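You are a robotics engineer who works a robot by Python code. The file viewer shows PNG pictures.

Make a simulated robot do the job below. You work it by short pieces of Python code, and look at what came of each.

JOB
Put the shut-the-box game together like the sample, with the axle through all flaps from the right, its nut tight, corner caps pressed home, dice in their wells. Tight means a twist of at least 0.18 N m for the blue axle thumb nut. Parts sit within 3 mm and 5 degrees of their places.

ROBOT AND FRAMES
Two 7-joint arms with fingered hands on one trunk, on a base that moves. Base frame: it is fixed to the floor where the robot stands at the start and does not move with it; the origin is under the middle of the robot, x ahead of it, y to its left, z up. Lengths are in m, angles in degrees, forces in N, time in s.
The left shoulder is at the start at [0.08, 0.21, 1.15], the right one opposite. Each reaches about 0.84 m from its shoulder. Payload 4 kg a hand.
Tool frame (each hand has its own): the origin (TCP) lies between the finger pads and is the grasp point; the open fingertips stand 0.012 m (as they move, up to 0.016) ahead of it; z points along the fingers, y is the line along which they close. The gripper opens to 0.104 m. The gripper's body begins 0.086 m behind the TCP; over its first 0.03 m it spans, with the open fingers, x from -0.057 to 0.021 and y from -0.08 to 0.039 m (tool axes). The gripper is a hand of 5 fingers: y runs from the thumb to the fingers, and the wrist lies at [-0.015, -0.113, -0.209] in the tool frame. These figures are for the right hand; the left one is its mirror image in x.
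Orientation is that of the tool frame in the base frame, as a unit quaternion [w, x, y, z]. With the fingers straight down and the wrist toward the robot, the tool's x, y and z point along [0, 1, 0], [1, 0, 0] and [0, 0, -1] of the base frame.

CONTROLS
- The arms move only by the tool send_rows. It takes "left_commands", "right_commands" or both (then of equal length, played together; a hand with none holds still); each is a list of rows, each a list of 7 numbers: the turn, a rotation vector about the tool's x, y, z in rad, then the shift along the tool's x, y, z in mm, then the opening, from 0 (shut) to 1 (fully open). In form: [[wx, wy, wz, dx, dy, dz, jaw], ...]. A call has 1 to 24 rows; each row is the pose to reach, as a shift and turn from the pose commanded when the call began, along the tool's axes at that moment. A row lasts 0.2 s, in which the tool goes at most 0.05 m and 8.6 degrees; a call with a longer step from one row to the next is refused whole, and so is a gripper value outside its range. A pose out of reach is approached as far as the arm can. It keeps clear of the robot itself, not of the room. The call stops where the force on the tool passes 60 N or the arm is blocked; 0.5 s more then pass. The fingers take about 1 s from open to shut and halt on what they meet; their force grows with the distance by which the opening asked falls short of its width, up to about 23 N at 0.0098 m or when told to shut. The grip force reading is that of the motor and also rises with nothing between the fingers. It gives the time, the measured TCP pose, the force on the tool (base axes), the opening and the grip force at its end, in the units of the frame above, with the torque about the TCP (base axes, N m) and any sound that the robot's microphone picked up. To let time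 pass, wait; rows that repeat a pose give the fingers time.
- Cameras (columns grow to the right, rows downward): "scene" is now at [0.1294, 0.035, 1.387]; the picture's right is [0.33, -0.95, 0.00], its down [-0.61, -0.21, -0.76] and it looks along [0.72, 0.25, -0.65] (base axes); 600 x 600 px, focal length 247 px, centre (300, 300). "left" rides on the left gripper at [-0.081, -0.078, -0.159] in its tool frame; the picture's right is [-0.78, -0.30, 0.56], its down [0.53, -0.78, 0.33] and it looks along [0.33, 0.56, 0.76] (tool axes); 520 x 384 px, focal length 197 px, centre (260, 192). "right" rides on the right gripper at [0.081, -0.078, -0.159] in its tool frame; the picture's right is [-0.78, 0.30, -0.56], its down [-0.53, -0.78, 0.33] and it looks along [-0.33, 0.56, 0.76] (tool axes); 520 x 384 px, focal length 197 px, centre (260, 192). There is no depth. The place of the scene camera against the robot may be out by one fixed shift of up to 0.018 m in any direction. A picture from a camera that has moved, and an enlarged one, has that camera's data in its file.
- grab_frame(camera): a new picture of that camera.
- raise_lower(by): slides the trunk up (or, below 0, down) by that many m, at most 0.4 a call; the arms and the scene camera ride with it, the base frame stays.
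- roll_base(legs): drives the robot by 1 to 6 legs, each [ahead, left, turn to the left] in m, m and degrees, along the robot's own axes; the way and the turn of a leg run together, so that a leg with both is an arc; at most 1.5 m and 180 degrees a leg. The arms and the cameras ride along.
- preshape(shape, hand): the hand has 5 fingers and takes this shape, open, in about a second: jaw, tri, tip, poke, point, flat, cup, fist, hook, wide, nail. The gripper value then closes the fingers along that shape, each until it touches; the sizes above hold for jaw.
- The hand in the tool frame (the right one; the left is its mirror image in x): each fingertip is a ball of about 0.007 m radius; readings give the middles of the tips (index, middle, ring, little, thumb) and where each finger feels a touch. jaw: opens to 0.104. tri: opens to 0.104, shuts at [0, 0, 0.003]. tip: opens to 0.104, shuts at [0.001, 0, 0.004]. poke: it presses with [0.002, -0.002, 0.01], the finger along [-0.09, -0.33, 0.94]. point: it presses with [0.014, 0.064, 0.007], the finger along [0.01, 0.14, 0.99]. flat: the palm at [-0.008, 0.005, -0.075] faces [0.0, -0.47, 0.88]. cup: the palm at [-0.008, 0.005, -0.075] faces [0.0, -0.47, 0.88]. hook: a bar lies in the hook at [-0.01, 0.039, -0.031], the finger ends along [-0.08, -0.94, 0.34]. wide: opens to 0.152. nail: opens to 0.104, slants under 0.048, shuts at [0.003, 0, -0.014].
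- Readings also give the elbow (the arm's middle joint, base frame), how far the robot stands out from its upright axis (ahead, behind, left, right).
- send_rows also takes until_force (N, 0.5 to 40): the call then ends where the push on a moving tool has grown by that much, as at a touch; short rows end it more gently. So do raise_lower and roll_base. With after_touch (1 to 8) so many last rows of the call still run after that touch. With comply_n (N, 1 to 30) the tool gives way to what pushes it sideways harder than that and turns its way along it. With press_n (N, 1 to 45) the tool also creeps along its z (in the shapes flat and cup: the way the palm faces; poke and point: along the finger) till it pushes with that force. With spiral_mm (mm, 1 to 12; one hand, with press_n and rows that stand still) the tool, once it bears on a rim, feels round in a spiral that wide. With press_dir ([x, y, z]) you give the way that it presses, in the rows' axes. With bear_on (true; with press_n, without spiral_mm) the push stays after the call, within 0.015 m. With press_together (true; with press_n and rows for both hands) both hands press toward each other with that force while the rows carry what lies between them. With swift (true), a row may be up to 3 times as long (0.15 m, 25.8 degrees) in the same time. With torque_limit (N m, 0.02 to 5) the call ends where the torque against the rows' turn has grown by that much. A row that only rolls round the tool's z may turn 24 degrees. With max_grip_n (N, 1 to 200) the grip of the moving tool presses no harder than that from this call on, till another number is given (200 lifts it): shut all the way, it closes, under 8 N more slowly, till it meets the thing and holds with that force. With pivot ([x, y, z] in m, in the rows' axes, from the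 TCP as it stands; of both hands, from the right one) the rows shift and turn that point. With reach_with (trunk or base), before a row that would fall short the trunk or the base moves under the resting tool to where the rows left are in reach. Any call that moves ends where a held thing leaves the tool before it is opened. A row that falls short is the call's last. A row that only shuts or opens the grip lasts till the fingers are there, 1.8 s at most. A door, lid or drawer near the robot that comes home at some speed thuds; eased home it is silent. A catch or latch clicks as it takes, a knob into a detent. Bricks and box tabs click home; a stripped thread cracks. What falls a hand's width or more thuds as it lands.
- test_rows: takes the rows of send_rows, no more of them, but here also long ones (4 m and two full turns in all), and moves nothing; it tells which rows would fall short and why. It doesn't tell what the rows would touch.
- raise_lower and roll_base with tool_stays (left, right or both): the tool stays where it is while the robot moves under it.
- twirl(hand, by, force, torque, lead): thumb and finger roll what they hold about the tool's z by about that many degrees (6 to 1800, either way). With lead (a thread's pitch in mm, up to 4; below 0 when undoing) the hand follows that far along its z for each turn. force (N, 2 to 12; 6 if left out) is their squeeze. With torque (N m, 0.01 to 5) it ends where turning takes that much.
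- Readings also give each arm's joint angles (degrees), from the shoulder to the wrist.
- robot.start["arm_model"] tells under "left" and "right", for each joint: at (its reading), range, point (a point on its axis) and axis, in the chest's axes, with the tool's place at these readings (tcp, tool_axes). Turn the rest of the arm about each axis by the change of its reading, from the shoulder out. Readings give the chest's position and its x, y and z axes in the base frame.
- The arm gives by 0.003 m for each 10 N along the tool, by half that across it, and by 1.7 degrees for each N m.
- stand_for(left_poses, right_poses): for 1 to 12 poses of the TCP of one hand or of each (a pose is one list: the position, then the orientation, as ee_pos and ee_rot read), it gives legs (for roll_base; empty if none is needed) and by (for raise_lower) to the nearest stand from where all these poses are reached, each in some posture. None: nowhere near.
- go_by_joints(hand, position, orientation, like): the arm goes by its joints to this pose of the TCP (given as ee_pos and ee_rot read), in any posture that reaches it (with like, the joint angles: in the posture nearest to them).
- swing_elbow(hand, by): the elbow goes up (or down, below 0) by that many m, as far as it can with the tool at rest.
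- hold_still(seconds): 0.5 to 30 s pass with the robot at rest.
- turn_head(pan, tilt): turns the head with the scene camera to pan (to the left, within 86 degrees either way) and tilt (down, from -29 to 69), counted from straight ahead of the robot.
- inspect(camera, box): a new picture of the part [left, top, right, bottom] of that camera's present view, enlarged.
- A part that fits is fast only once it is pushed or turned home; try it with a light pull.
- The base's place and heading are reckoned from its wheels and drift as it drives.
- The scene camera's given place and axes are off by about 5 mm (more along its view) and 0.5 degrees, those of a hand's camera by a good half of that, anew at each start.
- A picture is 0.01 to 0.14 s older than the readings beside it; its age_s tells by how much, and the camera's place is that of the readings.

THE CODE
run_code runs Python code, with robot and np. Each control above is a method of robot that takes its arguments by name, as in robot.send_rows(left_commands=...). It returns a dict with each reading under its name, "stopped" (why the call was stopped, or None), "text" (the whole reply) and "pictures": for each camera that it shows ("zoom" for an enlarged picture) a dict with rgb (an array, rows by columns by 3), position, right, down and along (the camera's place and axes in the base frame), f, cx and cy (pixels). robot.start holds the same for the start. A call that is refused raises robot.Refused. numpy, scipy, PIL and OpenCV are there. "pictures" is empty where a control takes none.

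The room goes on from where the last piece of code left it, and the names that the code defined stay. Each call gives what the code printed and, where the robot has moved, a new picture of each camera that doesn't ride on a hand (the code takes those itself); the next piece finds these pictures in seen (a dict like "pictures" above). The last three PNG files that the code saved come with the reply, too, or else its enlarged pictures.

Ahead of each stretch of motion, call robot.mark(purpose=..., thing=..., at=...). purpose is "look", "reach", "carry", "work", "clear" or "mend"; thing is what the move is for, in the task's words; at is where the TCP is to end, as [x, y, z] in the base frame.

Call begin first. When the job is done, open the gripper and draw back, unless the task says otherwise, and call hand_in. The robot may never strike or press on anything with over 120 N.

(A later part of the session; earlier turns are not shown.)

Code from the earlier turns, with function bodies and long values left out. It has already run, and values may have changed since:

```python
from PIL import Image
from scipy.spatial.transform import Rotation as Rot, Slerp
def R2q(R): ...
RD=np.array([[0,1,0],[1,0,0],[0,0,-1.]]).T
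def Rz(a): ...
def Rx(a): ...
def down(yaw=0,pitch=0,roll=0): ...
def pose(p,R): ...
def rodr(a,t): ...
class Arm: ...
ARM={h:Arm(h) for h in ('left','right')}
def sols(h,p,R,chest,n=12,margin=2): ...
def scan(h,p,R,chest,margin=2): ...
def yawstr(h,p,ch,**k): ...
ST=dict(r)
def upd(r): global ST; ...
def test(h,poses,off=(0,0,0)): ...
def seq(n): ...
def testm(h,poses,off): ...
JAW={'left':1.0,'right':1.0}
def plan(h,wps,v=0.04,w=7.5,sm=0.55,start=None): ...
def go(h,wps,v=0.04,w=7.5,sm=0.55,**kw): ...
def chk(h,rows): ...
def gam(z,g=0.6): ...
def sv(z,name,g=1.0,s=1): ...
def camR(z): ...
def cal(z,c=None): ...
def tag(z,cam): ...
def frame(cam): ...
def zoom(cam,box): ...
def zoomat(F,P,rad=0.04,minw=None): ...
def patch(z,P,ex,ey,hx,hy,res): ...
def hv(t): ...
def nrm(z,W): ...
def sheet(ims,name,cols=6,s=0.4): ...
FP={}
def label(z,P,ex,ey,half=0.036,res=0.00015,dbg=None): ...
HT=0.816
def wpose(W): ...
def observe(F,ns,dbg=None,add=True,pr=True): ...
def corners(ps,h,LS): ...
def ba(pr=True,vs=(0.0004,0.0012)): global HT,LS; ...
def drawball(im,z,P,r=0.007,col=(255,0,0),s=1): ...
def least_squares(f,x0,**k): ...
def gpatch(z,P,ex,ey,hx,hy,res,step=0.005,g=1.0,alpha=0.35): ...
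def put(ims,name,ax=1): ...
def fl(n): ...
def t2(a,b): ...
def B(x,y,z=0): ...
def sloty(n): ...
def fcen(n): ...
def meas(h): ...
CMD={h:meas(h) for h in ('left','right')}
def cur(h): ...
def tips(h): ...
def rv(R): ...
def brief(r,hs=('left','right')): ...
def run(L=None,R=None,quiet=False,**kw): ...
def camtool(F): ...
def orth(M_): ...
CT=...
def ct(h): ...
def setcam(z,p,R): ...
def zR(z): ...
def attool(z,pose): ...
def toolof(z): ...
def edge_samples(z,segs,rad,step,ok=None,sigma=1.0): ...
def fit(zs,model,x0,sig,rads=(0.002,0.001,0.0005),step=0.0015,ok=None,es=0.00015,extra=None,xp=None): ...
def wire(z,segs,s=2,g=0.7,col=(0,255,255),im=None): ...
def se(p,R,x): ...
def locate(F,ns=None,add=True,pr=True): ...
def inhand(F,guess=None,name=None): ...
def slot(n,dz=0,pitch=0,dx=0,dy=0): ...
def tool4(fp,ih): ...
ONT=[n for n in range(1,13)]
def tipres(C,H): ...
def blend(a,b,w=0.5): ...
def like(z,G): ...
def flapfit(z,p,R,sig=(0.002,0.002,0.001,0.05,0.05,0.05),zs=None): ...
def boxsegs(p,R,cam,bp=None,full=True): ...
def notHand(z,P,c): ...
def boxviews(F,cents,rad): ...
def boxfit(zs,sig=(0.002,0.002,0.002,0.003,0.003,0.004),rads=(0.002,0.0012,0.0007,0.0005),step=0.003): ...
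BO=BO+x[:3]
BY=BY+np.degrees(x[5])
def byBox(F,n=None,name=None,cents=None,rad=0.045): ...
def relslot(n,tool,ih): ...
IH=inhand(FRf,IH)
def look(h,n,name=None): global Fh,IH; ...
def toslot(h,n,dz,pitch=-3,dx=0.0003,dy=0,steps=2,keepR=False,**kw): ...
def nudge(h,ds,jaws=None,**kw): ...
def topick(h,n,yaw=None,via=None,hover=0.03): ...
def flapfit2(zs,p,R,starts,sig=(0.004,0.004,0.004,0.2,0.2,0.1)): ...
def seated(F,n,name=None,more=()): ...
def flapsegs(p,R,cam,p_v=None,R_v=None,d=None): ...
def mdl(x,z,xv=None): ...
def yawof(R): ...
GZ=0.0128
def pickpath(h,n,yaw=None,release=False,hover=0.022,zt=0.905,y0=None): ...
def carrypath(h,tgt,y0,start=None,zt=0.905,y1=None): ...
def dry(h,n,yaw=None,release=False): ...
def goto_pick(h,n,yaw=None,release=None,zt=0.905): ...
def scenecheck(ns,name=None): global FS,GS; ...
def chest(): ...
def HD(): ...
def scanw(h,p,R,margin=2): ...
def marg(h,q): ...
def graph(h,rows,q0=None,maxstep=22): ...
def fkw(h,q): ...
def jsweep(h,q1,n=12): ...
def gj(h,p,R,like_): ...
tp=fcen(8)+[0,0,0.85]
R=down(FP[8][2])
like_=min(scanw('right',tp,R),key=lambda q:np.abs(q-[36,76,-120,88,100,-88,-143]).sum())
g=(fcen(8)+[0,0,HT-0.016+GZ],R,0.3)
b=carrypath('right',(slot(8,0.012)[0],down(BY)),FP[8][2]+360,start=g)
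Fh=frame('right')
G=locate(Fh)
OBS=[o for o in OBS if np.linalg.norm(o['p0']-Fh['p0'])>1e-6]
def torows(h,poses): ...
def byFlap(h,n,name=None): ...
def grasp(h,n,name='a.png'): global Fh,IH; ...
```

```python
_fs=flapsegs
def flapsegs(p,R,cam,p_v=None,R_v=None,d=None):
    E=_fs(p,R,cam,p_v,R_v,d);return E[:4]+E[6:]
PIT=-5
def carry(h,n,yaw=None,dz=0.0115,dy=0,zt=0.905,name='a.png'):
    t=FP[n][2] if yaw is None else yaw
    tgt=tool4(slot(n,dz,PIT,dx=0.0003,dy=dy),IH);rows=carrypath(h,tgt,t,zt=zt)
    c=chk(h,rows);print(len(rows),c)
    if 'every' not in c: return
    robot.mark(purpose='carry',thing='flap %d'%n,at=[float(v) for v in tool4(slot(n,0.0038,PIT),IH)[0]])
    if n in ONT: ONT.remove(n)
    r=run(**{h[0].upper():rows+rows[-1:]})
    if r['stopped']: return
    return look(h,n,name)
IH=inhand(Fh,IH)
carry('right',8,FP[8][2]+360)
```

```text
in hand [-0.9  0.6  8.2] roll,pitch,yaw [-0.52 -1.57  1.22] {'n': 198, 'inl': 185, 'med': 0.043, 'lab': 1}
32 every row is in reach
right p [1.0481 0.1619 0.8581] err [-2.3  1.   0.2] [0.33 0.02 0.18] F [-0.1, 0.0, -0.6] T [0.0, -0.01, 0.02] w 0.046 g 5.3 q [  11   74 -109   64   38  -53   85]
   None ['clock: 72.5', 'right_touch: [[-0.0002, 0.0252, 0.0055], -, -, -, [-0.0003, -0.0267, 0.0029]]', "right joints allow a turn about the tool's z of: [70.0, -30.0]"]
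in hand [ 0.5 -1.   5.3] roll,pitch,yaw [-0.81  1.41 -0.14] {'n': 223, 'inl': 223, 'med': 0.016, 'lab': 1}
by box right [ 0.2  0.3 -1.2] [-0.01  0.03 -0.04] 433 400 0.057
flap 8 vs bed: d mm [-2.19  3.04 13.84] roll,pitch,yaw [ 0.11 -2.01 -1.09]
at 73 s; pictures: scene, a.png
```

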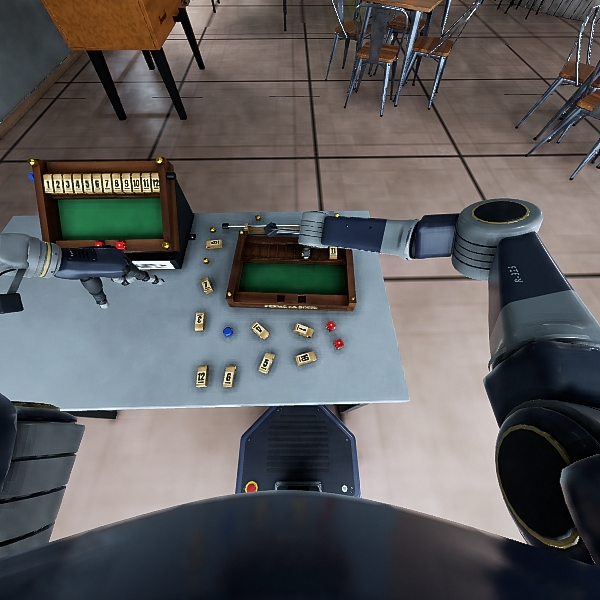

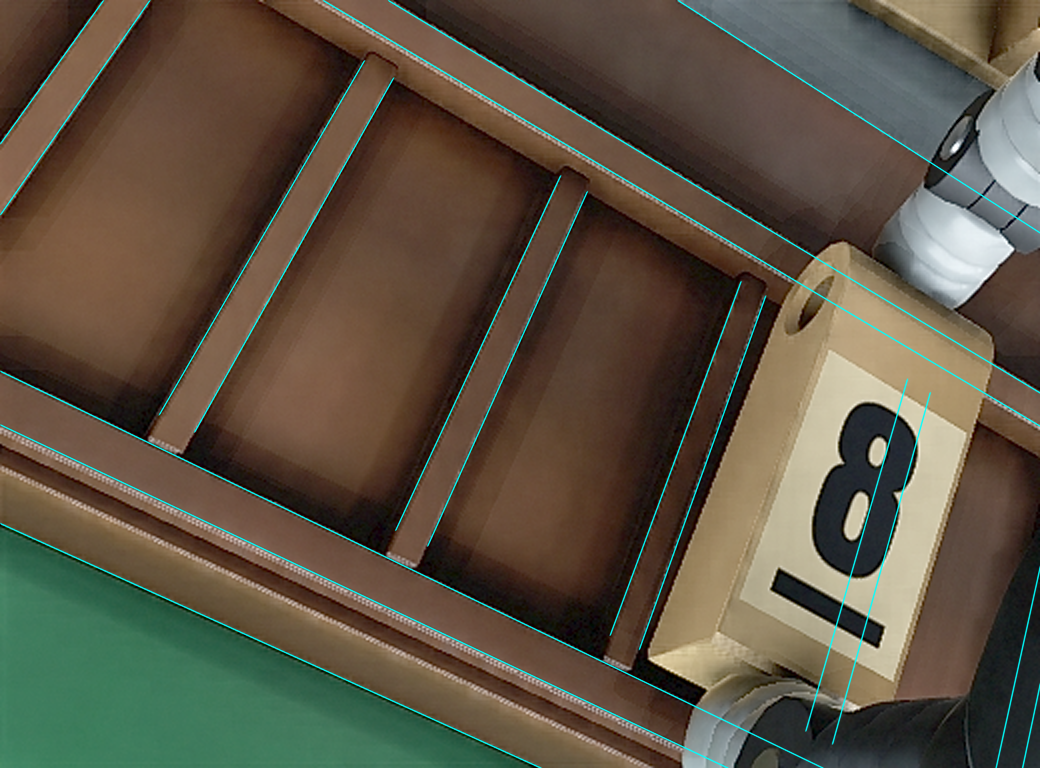

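```python
r=toslot('right',8,0.0080,pitch=PIT,steps=2)
d,a=look('right',8,'a.png')
```

```text
right p [1.0505 0.1576 0.8505] err [-1.3 -1.8 -1.1] [-0.27 -0.05 -0.65] F [-0.3, 0.2, 0.6] T [0.02, 0.01, -0.05] w 0.046 g 6.0 q [  11   74 -111   65   33  -52   89]
   None ['clock: 73.5', 'right_touch: [[-0.0003, 0.0255, 0.0048], -, -, -, [0.0, -0.0271, 0.0028]]', "right joints allow a turn about the tool's z of: [70.0, -40.0]"]
in hand [ 0.5 -1.   5.3] roll,pitch,yaw [-0.86  1.45 -0.13] {'n': 228, 'inl': 226, 'med': 0.015, 'lab': 1}
by box right [ 1.3  0.8 -0.5] [0.05 0.01 0.09] 460 428 0.063
flap 8 vs bed: d mm [ 0.75 -0.11  8.03] roll,pitch,yaw [-0.42 -4.95 -0.55]
at 74 s; pictures: scene, a.png
```

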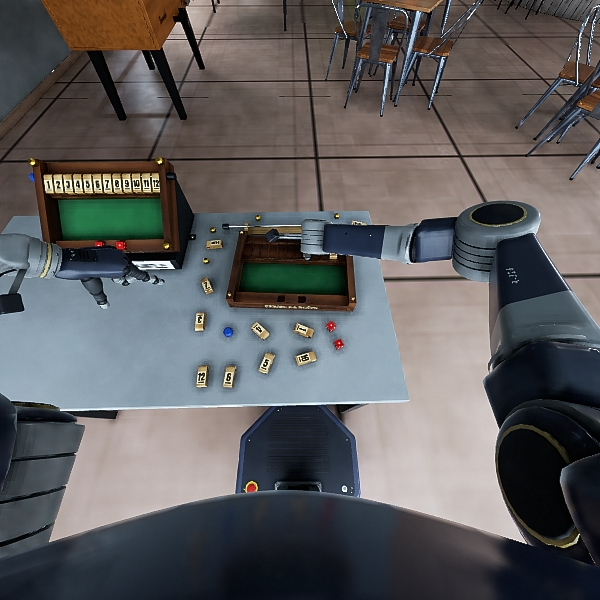

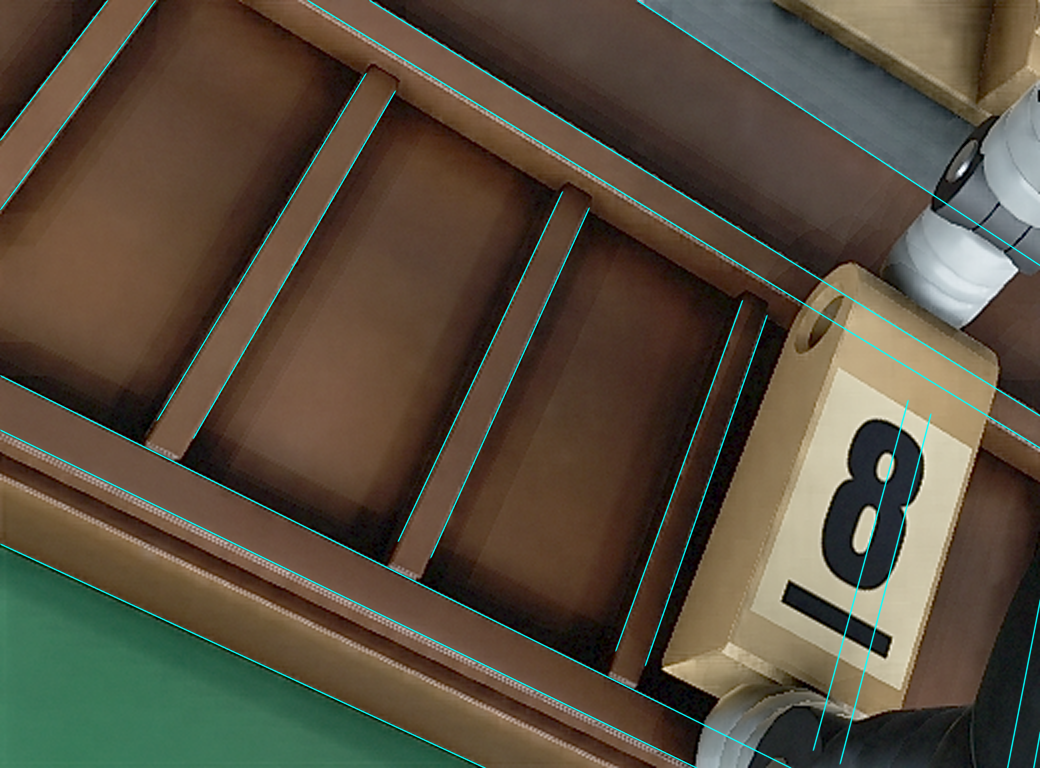

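```python
def lower(h,n,d,dz=3.4):
    e=np.array([0.3,0,dz])-d*1000
    r=nudge(h,[e*[1,1,0.35],e*[1,1,0.7],e,e])
    return look(h,n,'a.png')
d,a=lower('right',8,d)
```

```text
right p [1.0505 0.1575 0.8481] err [-1.3 -1.9  1.1] [0.08 0.09 0.  ] F [0.3, 0.6, 1.9] T [0.02, 0.05, -0.02] w 0.0455 g 6.4 q [  11   73 -111   64   33  -52   89]
   None ['clock: 74.5', 'right_touch: [[0.0003, 0.0243, 0.0047], -, -, -, [0.0005, -0.028, 0.0037]]', "right joints allow a turn about the tool's z of: [70.0, -40.0]"]
in hand [ 0.5 -0.9  5. ] roll,pitch,yaw [-7.18  2.02 -0.13] {'n': 225, 'inl': 224, 'med': 0.017, 'lab': 1}
by box right [ 0.1 -0.2  0.8] [ 0.01 -0.   -0.01] 455 418 0.062
flap 8 vs bed: d mm [0.69 0.11 5.24] roll,pitch,yaw [-6.73 -4.31 -0.9 ]
at 75 s; pictures: scene, a.png
```

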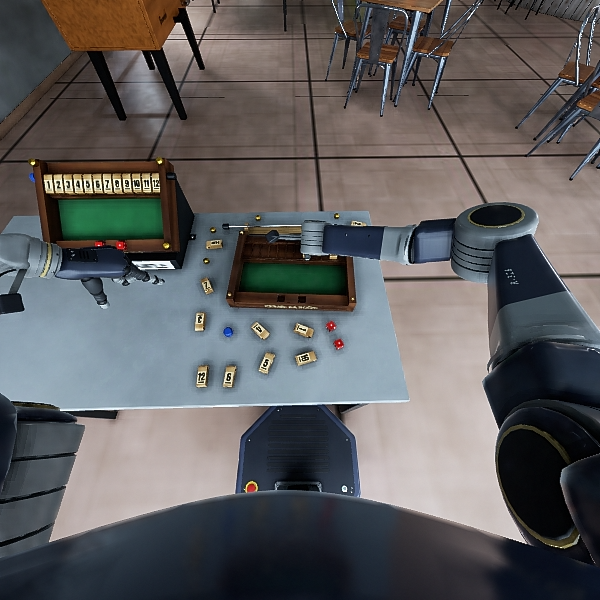

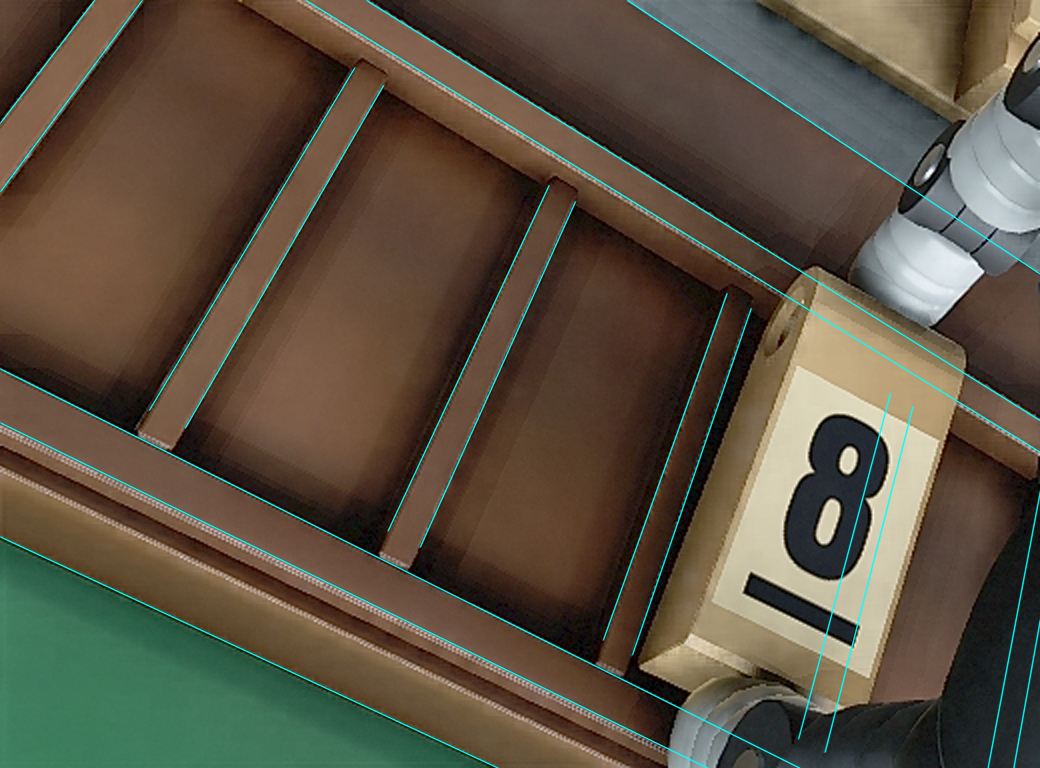

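```python
p,R=CMD['right'];Rn=Rz(0.7)@R;Rb=Rz(BY)
rows=[(p+Rb@np.array(e)/1000,Rn,0.3) for e in ((0,0.6,0.3),(0,1.0,0),(0,1.0,0),(0,1.0,0))]
r=run(R=rows);d,a=look('right',8,'a.png')
def corn(d,a):
    R=Rot.from_rotvec(np.radians(a)).as_matrix()
    print('  bottom corners (y,z) FL FR RL RR',[tuple(float(v) for v in ((d+R@c)*1000+[0,0,8])[1:].round(1)) for c in ((-0.025,0.011,-0.008),(-0.025,-0.011,-0.008),(0.018,0.011,-0.008),(0.018,-0.011,-0.008))])
corn(d,a)
```

```text
right p [1.0504 0.1578 0.848 ] err [-1.8 -2.7 -0.6] [-0.06  0.29  0.27] F [0.7, 0.4, 2.5] T [0.01, 0.06, -0.05] w 0.0455 g 5.6 q [  11   73 -111   64   33  -51   88]
   None ['clock: 75.4', 'left_mean force: [-0.12, -0.04, 0.17]', 'right_mean force: [-0.23, 0.79, 2.23]', 'right_touch: [[-0.0001, 0.0252, 0.0048], -, -, -, [-0.0004, -0.0274, 0.004]]', "right joints allow a turn about the tool's z of: [70.0, -40.0]"]
in hand [ 0.6 -0.9  5. ] roll,pitch,yaw [-7.15  2.17 -0.4 ] {'n': 230, 'inl': 227, 'med': 0.016, 'lab': 1}
by box right [-0.2  0.6 -0.5] [0.04 0.01 0.01] 432 397 0.059
flap 8 vs bed: d mm [0.53 0.42 5.18] roll,pitch,yaw [-6.74 -4.07 -0.22]
  bottom corners (y,z) FL FR RL RR [(10.4, 2.2), (-11.4, 4.8), (10.4, 5.2), (-11.4, 7.8)]
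at 75 s; pictures: scene, a.png
```

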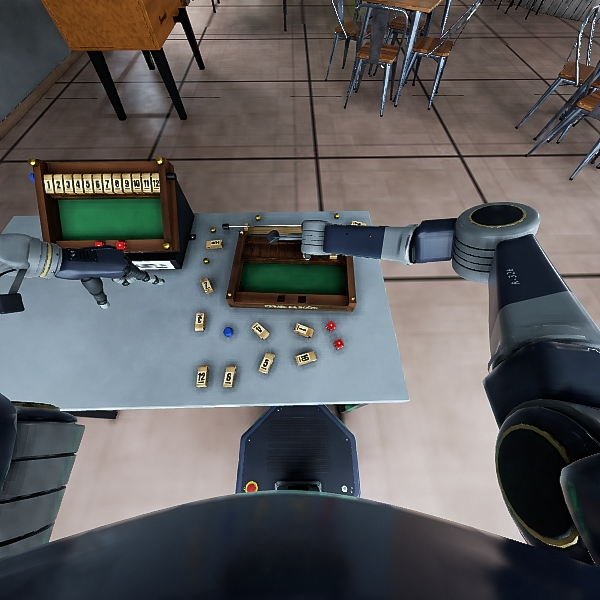

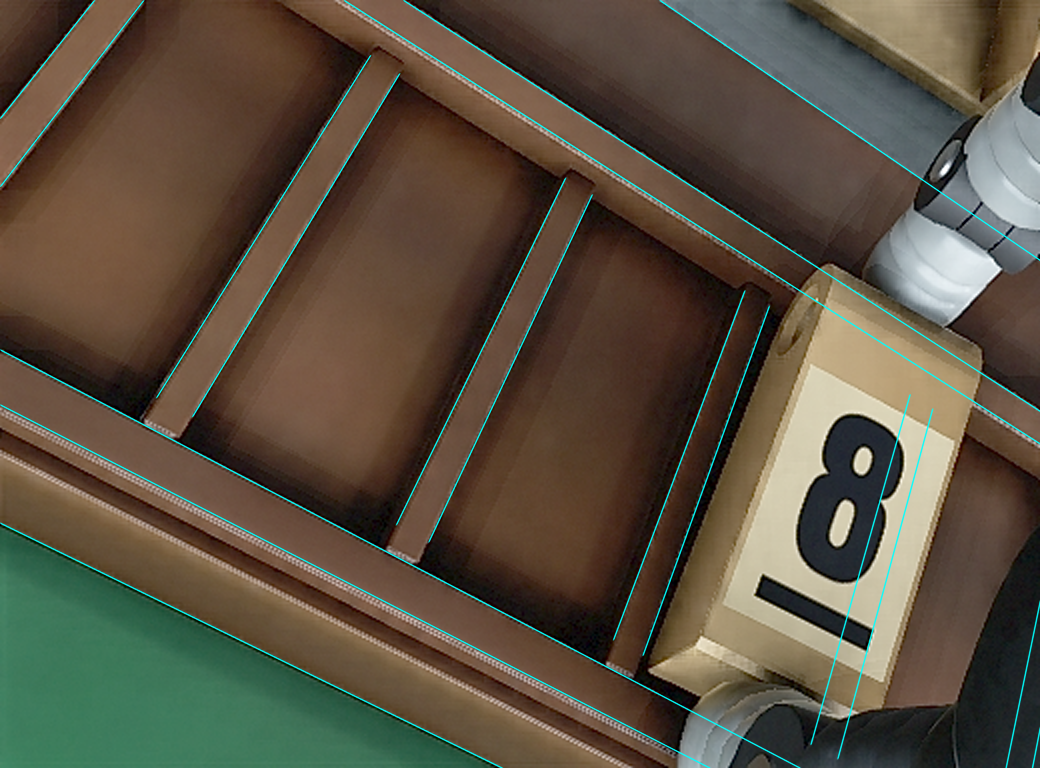

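```python
r=nudge('right',[(0,0.4,1.2),(0,1.1,1.2),(0,1.1,0),(0,1.1,0),(0,1.1,0)]);d,a=look('right',8,'a.png');corn(d,a)
```

```text
right p [1.0504 0.161  0.8472] err [-1.6  0.2 -1.3] [ 0.03 -0.02 -0.21] F [-0.3, -1.3, 2.3] T [-0.01, 0.05, 0.0] w 0.0455 g 5.7 q [  11   73 -111   64   33  -51   88]
   None ['clock: 76.5', 'left_mean force: [-0.31, -0.11, 0.14]', 'right_mean force: [-0.24, -1.04, 1.16]', 'right_touch: [[0.0005, 0.0253, 0.0054], -, -, -, [0.0005, -0.0284, 0.0037]]', "right joints allow a turn about the tool's z of: [70.0, -40.0]"]
in hand [ 0.3 -0.9  5.1] roll,pitch,yaw [-3.96  1.8  -0.21] {'n': 228, 'inl': 224, 'med': 0.018, 'lab': 1}
by box right [1.6 0.3 0.3] [-0.05  0.03  0.03] 436 396 0.066
flap 8 vs bed: d mm [0.39 1.35 5.11] roll,pitch,yaw [-3.52 -4.47  0.17]
  bottom corners (y,z) FL FR RL RR [(11.7, 2.5), (-10.3, 3.9), (11.9, 5.9), (-10.0, 7.2)]
at 77 s; pictures: scene, a.png
```

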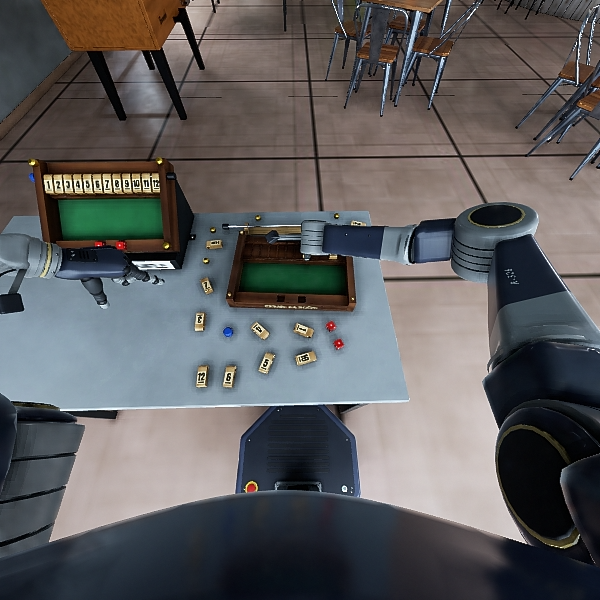

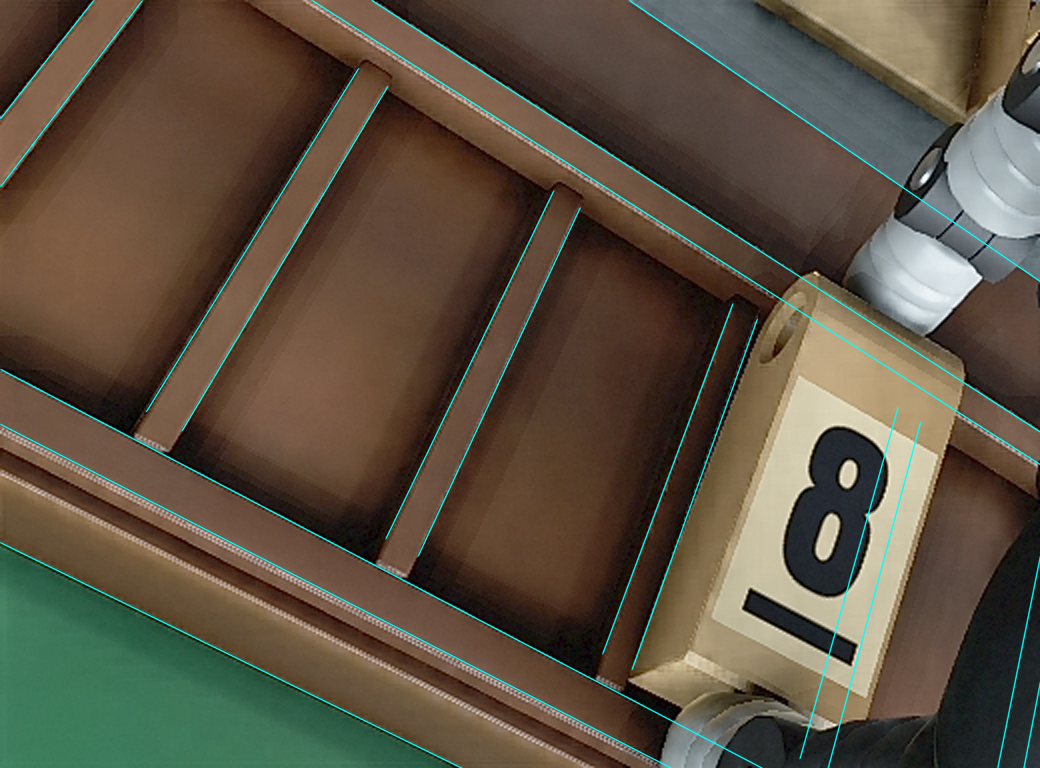

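```python
def locL():
    F=frame('left');G=locate(F,ONT,add=False,pr=False)
    zl=boxviews(G,[(-0.018,0.06,0),(-0.018,-0.1,0),(-0.16,0.16,0.02),(-0.16,-0.16,0.02)],0.06)
    (pb,Rb_),xx,inf=boxfit(zl,sig=(0.0005,0.0005,0.0005,0.001,0.001,0.001),rads=(0.0007,0.0005),step=0.004)
    D=Rz(BY)@Rb_.T;return setcam(G,BO+D@(G['position']-pb),D@zR(G))
GL=locL();G=attool(Fh,CMD['right'])
p,R=CMD['right'][0]+CMD['right'][1]@IH[0],CMD['right'][1]@IH[1]
zs=[like(zoomat(f,p,0.04,minw=m),f) for f,m in ((G,None),(GL,50))]
(p3,R3),inf=flapfit2(zs,p,R,[np.zeros(6)]);s=slot(8);d3,a3=s[1].T@(p3-s[0]),rv(s[1].T@R3);print(d3*1000,a3,inf);corn(d3,a3)
Image.fromarray(wire(zs[1],flapsegs(p3,R3,zs[1]['position']),g=0.55)).save('a.png')
FS=frame('scene');sv(zoomat(FS,p,0.03,minw=30),'b.png',0.55,1.5)
sv(zoomat(Fh,p+[-0.026,0,-0.005],0.02,minw=45),'c.png',0.5,2)
```

```text
[0.7035 1.1318 4.6657] [-3.2501 -4.7676  0.3283] {'n': 388, 'inl': 382, 'med': 0.034, 'sd': array([0.    , 0.    , 0.    , 0.0036, 0.0018, 0.0016])}
  bottom corners (y,z) FL FR RL RR [(11.5, 2.0), (-10.5, 3.3), (11.8, 5.6), (-10.2, 6.8)]
at 77 s; pictures: a.png, b.png, c.png
```

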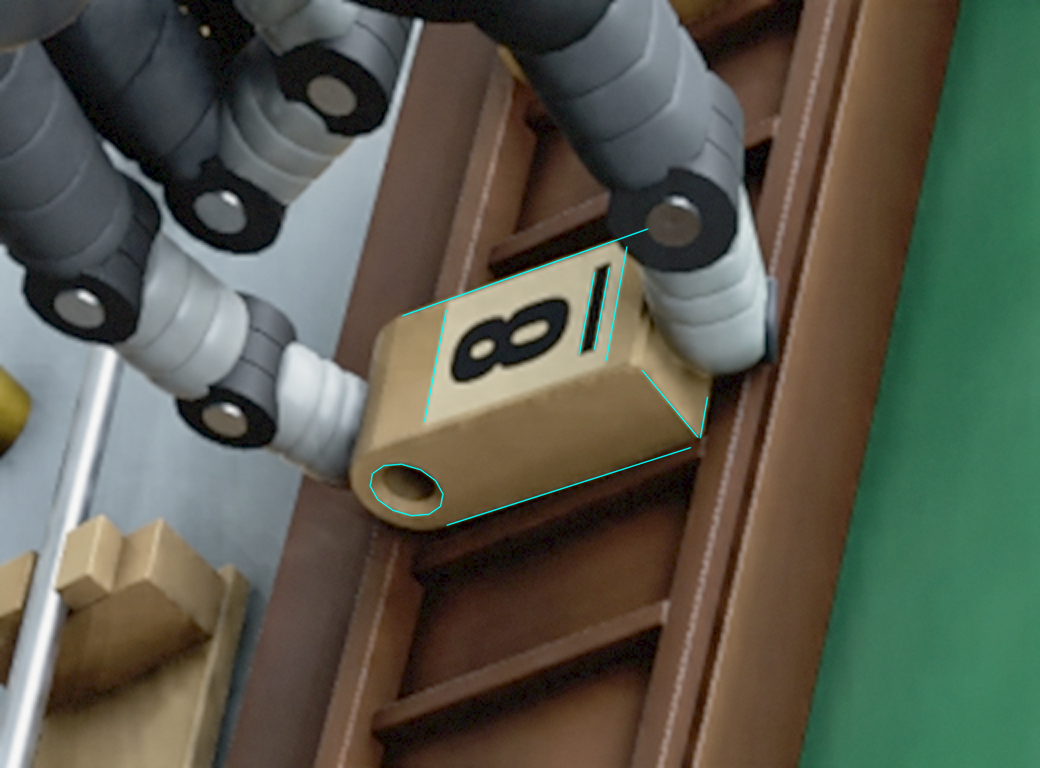

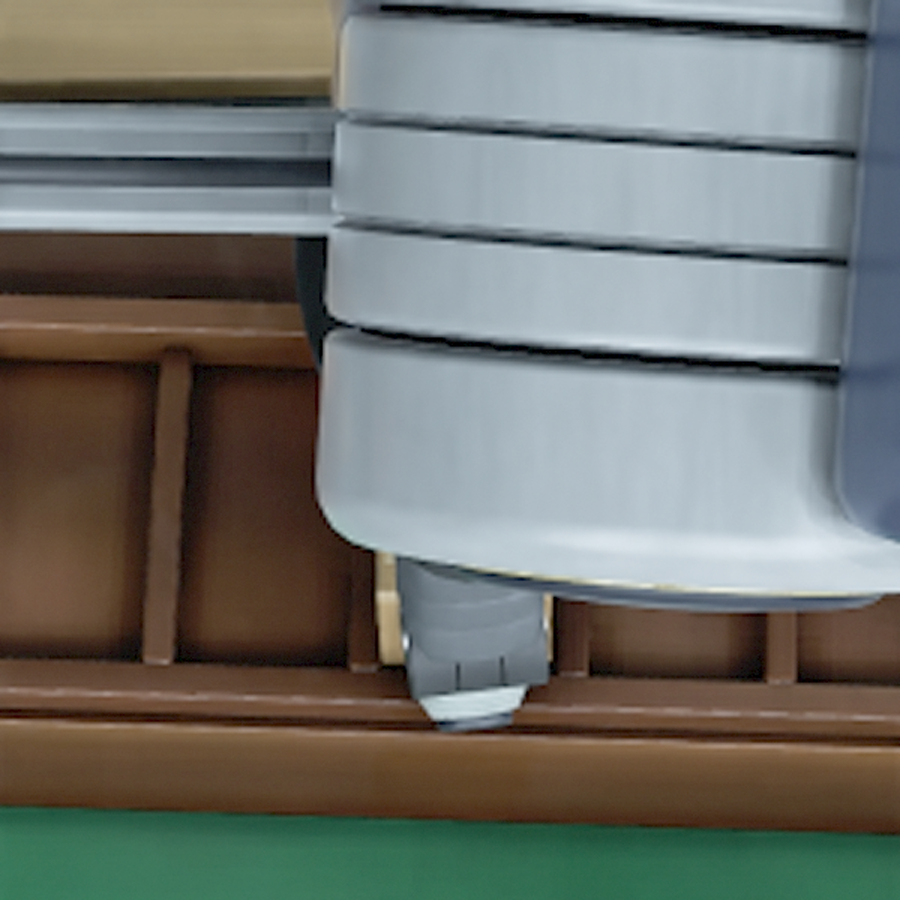

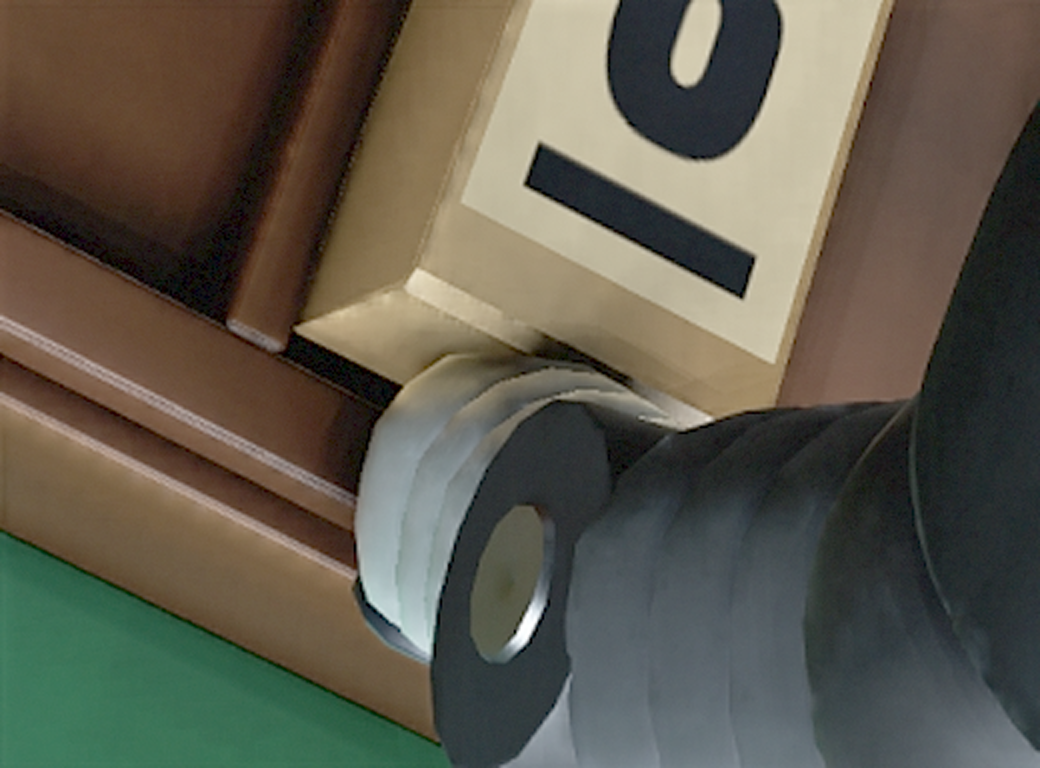

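```python
def depthfix(ih,h,dz=0.00045):
    """single-camera fit reads 0.45 mm too near: slide it along the view ray"""
    cp=ct(h)[0];u=ih[0]-cp;return ih[0]+u*dz/u[2],ih[1]
def look(h,n,name=None):
    global IH,Fh
    Fh=frame(h);IH=depthfix(inhand(Fh,IH),h,DFX[h]);G=byBox(Fh,n,name);tv=toolof(G);d,a=relslot(n,tv,IH);corn(d,a);CMD[h]=tv;return d,a
DFX={'right':0.00045,'left':0.00045}
r=nudge('right',[(-0.1,-0.5,0.2),(-0.2,-0.9,0.2),(-0.2,-0.9,0.2),(-0.2,-0.9,0.2)]);d,a=look('right',8,'a.png')
```

```text
right p [1.0503 0.1608 0.8471] err [-1.4  0.7 -1.6] [-0.    0.01 -0.24] F [0.2, -1.8, 1.6] T [0.0, 0.05, 0.04] w 0.0455 g 6.2 q [  11   73 -111   64   33  -51   88]
   None ['clock: 77.4', 'left_mean force: [-0.24, 0.1, -0.24]', 'right_mean force: [0.05, -1.29, 1.65]', 'right_touch: [[0.0001, 0.0244, 0.0053], -, -, -, [0.0019, -0.0278, 0.0039]]', "right joints allow a turn about the tool's z of: [70.0, -40.0]"]
in hand [ 0.4 -0.9  5.1] roll,pitch,yaw [-3.38  1.81 -0.46] {'n': 223, 'inl': 220, 'med': 0.017, 'lab': 1}
by box right [1.6 0.3 0.3] [-0.05  0.03  0.04] 426 385 0.069
flap 8 vs bed: d mm [0.65 1.06 4.56] roll,pitch,yaw [-2.91 -4.43  0.01]
  bottom corners (y,z) FL FR RL RR [(11.6, 2.1), (-10.4, 3.2), (11.7, 5.4), (-10.3, 6.5)]
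at 77 s; pictures: scene, a.png
```

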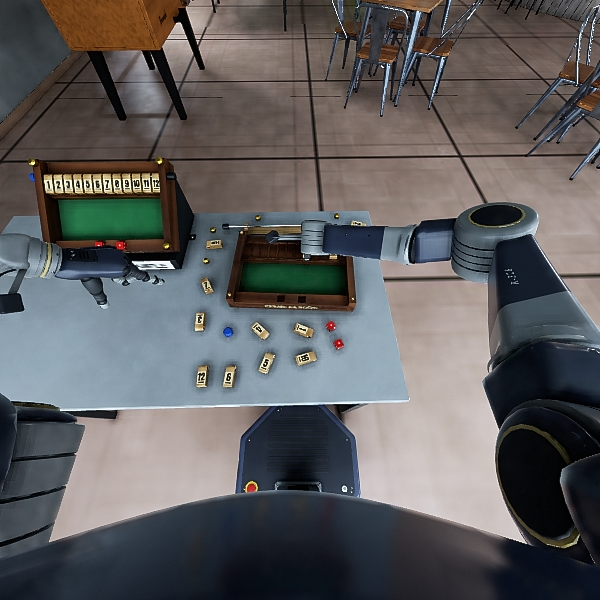

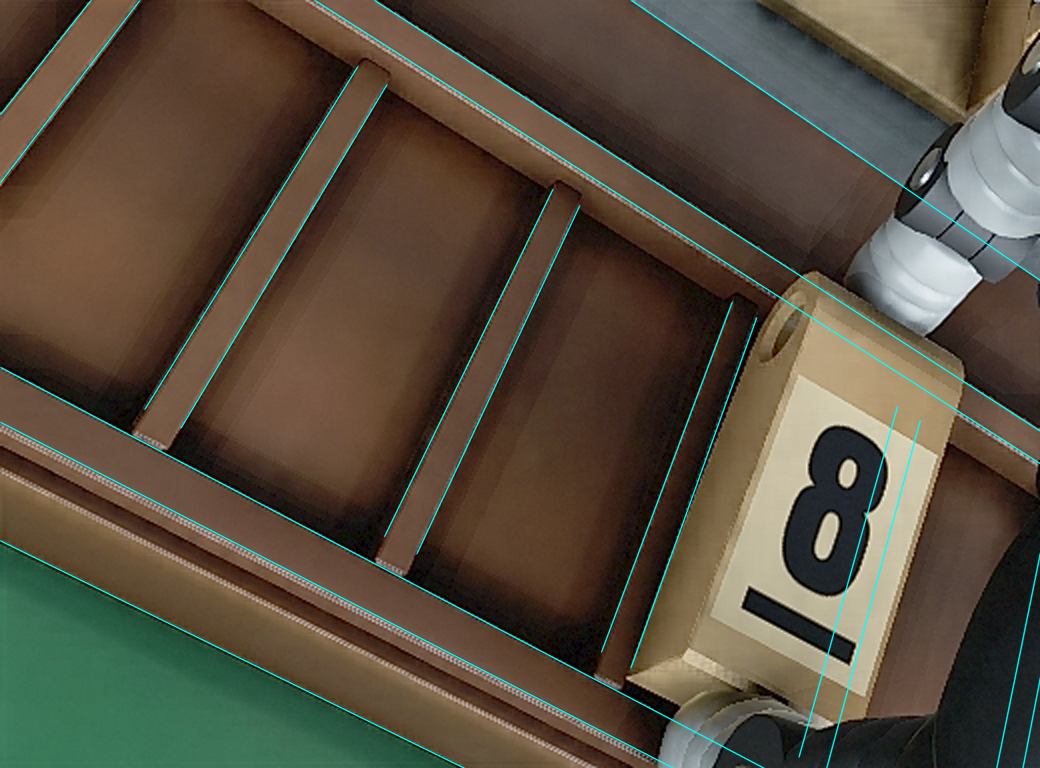

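```python
r=nudge('right',[(0,-0.6,0.3),(0,-1.1,0.4),(0,-1.1,0.4),(0,-1.1,0.4),(0,-1.1,0.4)]);d,a=look('right',8,'a.png')
```

```text
right p [1.0507 0.1586 0.8486] err [-1.1 -1.1 -0.2] [-0.02 -0.01 -0.3 ] F [0.2, -0.1, 0.9] T [-0.01, -0.01, 0.0] w 0.0456 g 5.5 q [  11   73 -111   65   33  -51   88]
   None ['clock: 78.6', 'left_mean force: [-0.31, -0.1, 0.06]', 'right_mean force: [-0.38, 0.07, -0.15]', 'right_touch: [[-0.0001, 0.0251, 0.0044], -, -, -, [0.0005, -0.0268, 0.0025]]', "right joints allow a turn about the tool's z of: [70.0, -40.0]"]
in hand [ 1.  -0.9  5.2] roll,pitch,yaw [-2.74  1.82 -1.29] {'n': 228, 'inl': 225, 'med': 0.017, 'lab': 1}
by box right [ 0.6  0.  -0.6] [ 0.05 -0.01 -0.04] 434 398 0.063
flap 8 vs bed: d mm [0.56 0.59 4.76] roll,pitch,yaw [-2.25 -4.44 -0.83]
  bottom corners (y,z) FL FR RL RR [(11.6, 2.4), (-10.4, 3.3), (11.0, 5.8), (-11.0, 6.6)]
at 79 s; pictures: scene, a.png
```

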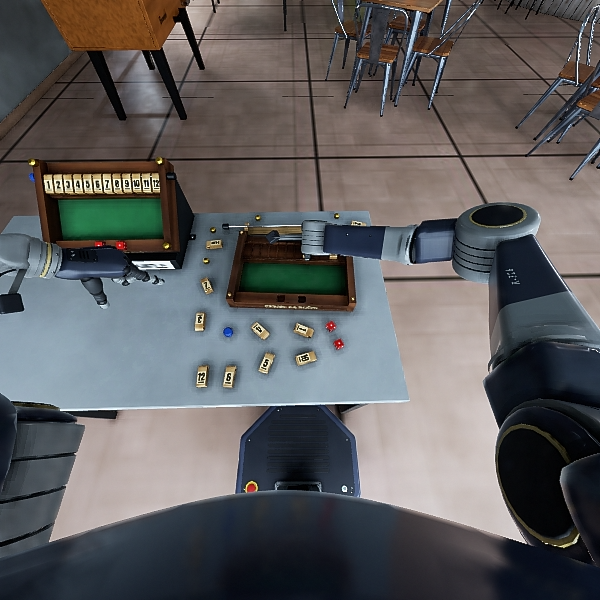

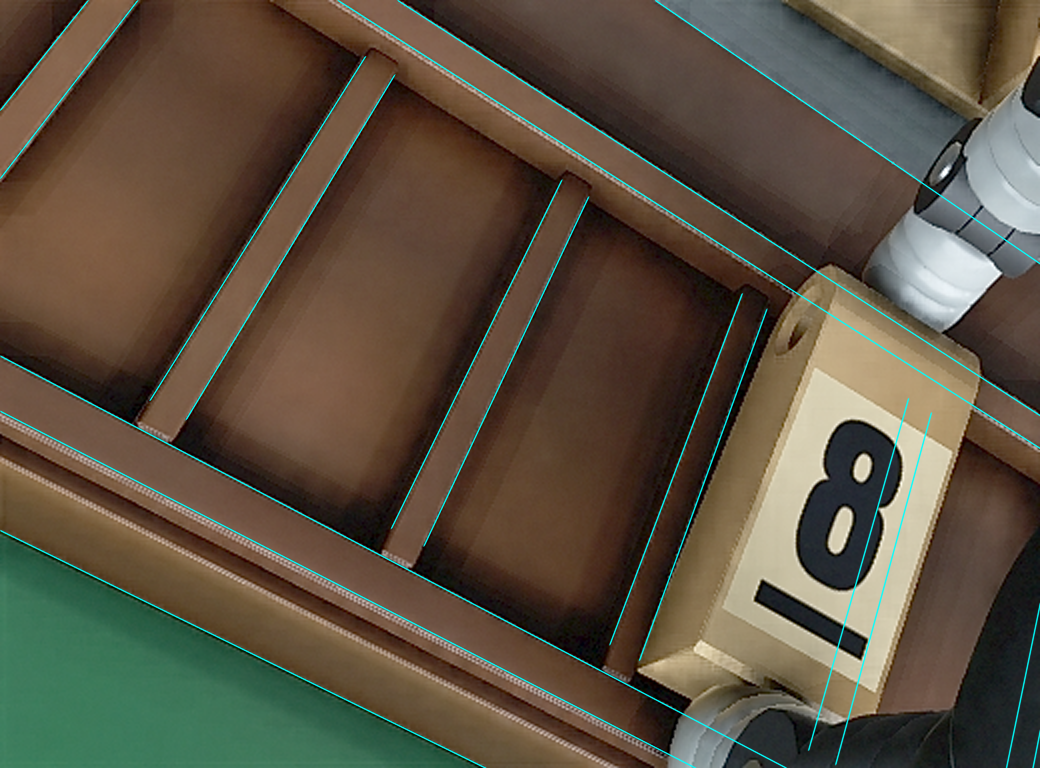

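```python
def release(h,n,e=(0,0,-0.5)):
    global Fh
    robot.mark(purpose='clear',thing='flap %d'%n,at=[float(v) for v in CMD[h][0]+[0,0,0.03]])
    r=nudge(h,[e,e],jaws=[JAW[h],0.6])
    Fh=frame(h);G=byBox(Fh,n);CMD[h]=toolof(G);p2,R2=seated(G,n,'a.png');s=slot(n)
    d,a=s[1].T@(p2-s[0]),rv(s[1].T@R2);corn(d,a);return abs(a[0])<2.5 and abs(a[1])<1.5 and d[2]<0.0013
print(release('right',8))
for n in (12,6,5): print(n,dry('right',n))
```

```text
right p [1.0494 0.158  0.8474] err [-2.3 -1.7 -0.8] [ 0.    0.02 -0.26] F [0.6, 0.5, -0.5] T [-0.04, 0.01, 0.02] w 0.0654 g 0.1 q [  11   73 -111   64   33  -51   88]
   None ['clock: 80.3', "right joints allow a turn about the tool's z of: [80.0, -40.0]"]
by box right [ 0.2  0.1 -0.9] [ 0.05  0.1  -0.09] 433 389 0.062
seat 8: [ 4.43 -2.82 -5.46] [ 4.15 -3.86  2.17] 161 156
  bottom corners (y,z) FL FR RL RR [(7.8, -6.3), (-14.1, -7.9), (9.4, -3.4), (-12.6, -5.0)]
False
12 every row is in reach
6 every row is in reach
5 every row is in reach
at 80 s; pictures: scene, a.png
```

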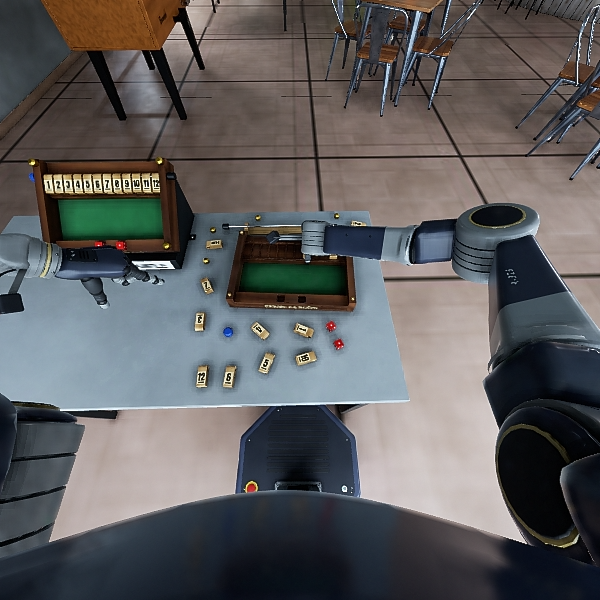

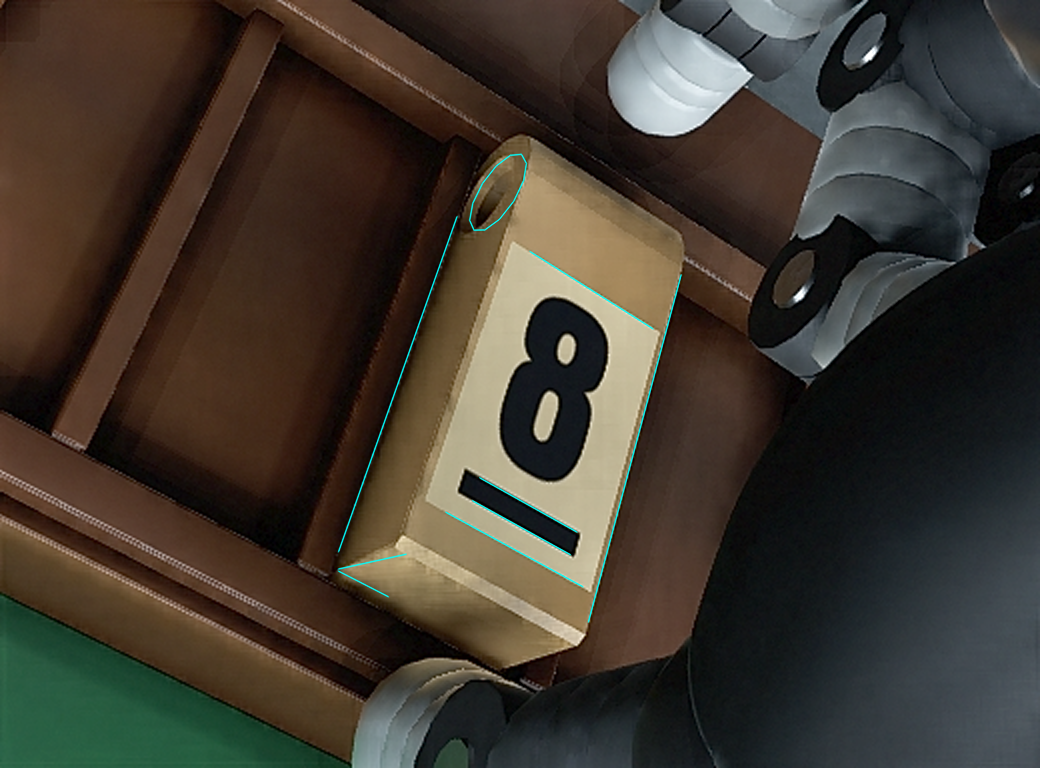

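```python
def seatlab(G,n,dbg=None):
    p,R=slot(n);P=p+R@[-0.006,0,0.0081];z=zoomat(G,p,0.04,minw=60 if G['cam']=='scene' else None)
    if z is None: print('seat',n,'out of view');return None
    o=label(like(z,G),P,R[:,0],R[:,1],half=0.03,dbg=dbg)
    if o is None: print('seat',n,'no label');return None
    ps,l,w=wpose(o[0]);d=R.T@(o[0].mean(0)-P)*1000;ok=abs(d[0])<1.1 and abs(d[1])<1.0 and abs(l-0.03)<0.0005
    print('seat',n,G['cam'],'label off',d[:2].round(2),'yaw %.2f len %.1f wid %.1f e %.1f'%(ps[2]-BY,l*1000,w*1000,o[1]),'OK' if ok else 'NOT')
    return ok
def release(h,n,e=(0,0,-0.5)):
    global Fh
    robot.mark(purpose='clear',thing='flap %d'%n,at=[float(v) for v in CMD[h][0]+[0,0,0.03]])
    r=nudge(h,[e,e],jaws=[JAW[h],0.6])
    Fh=frame(h);G=byBox(Fh,n);CMD[h]=toolof(G);sv(zoomat(Fh,slot(n)[0],0.04),'a.png',0.7,1.5)
    return seatlab(G,n)
G=attool(Fh,CMD['right']);seatlab(G,8);seatlab(GL,8);seatlab(GL,11)
```

```text
seat 8 right label off [0.6  0.17] yaw -0.02 len 30.0 wid 20.0 e 0.1 OK
seat 8 left label off [ 0.45 -0.07] yaw 0.28 len 30.2 wid 20.4 e 0.8 OK
seat 11 no label
at 80 s; pictures: 673_zoom.png, 674_zoom.png, 675_zoom.png
```

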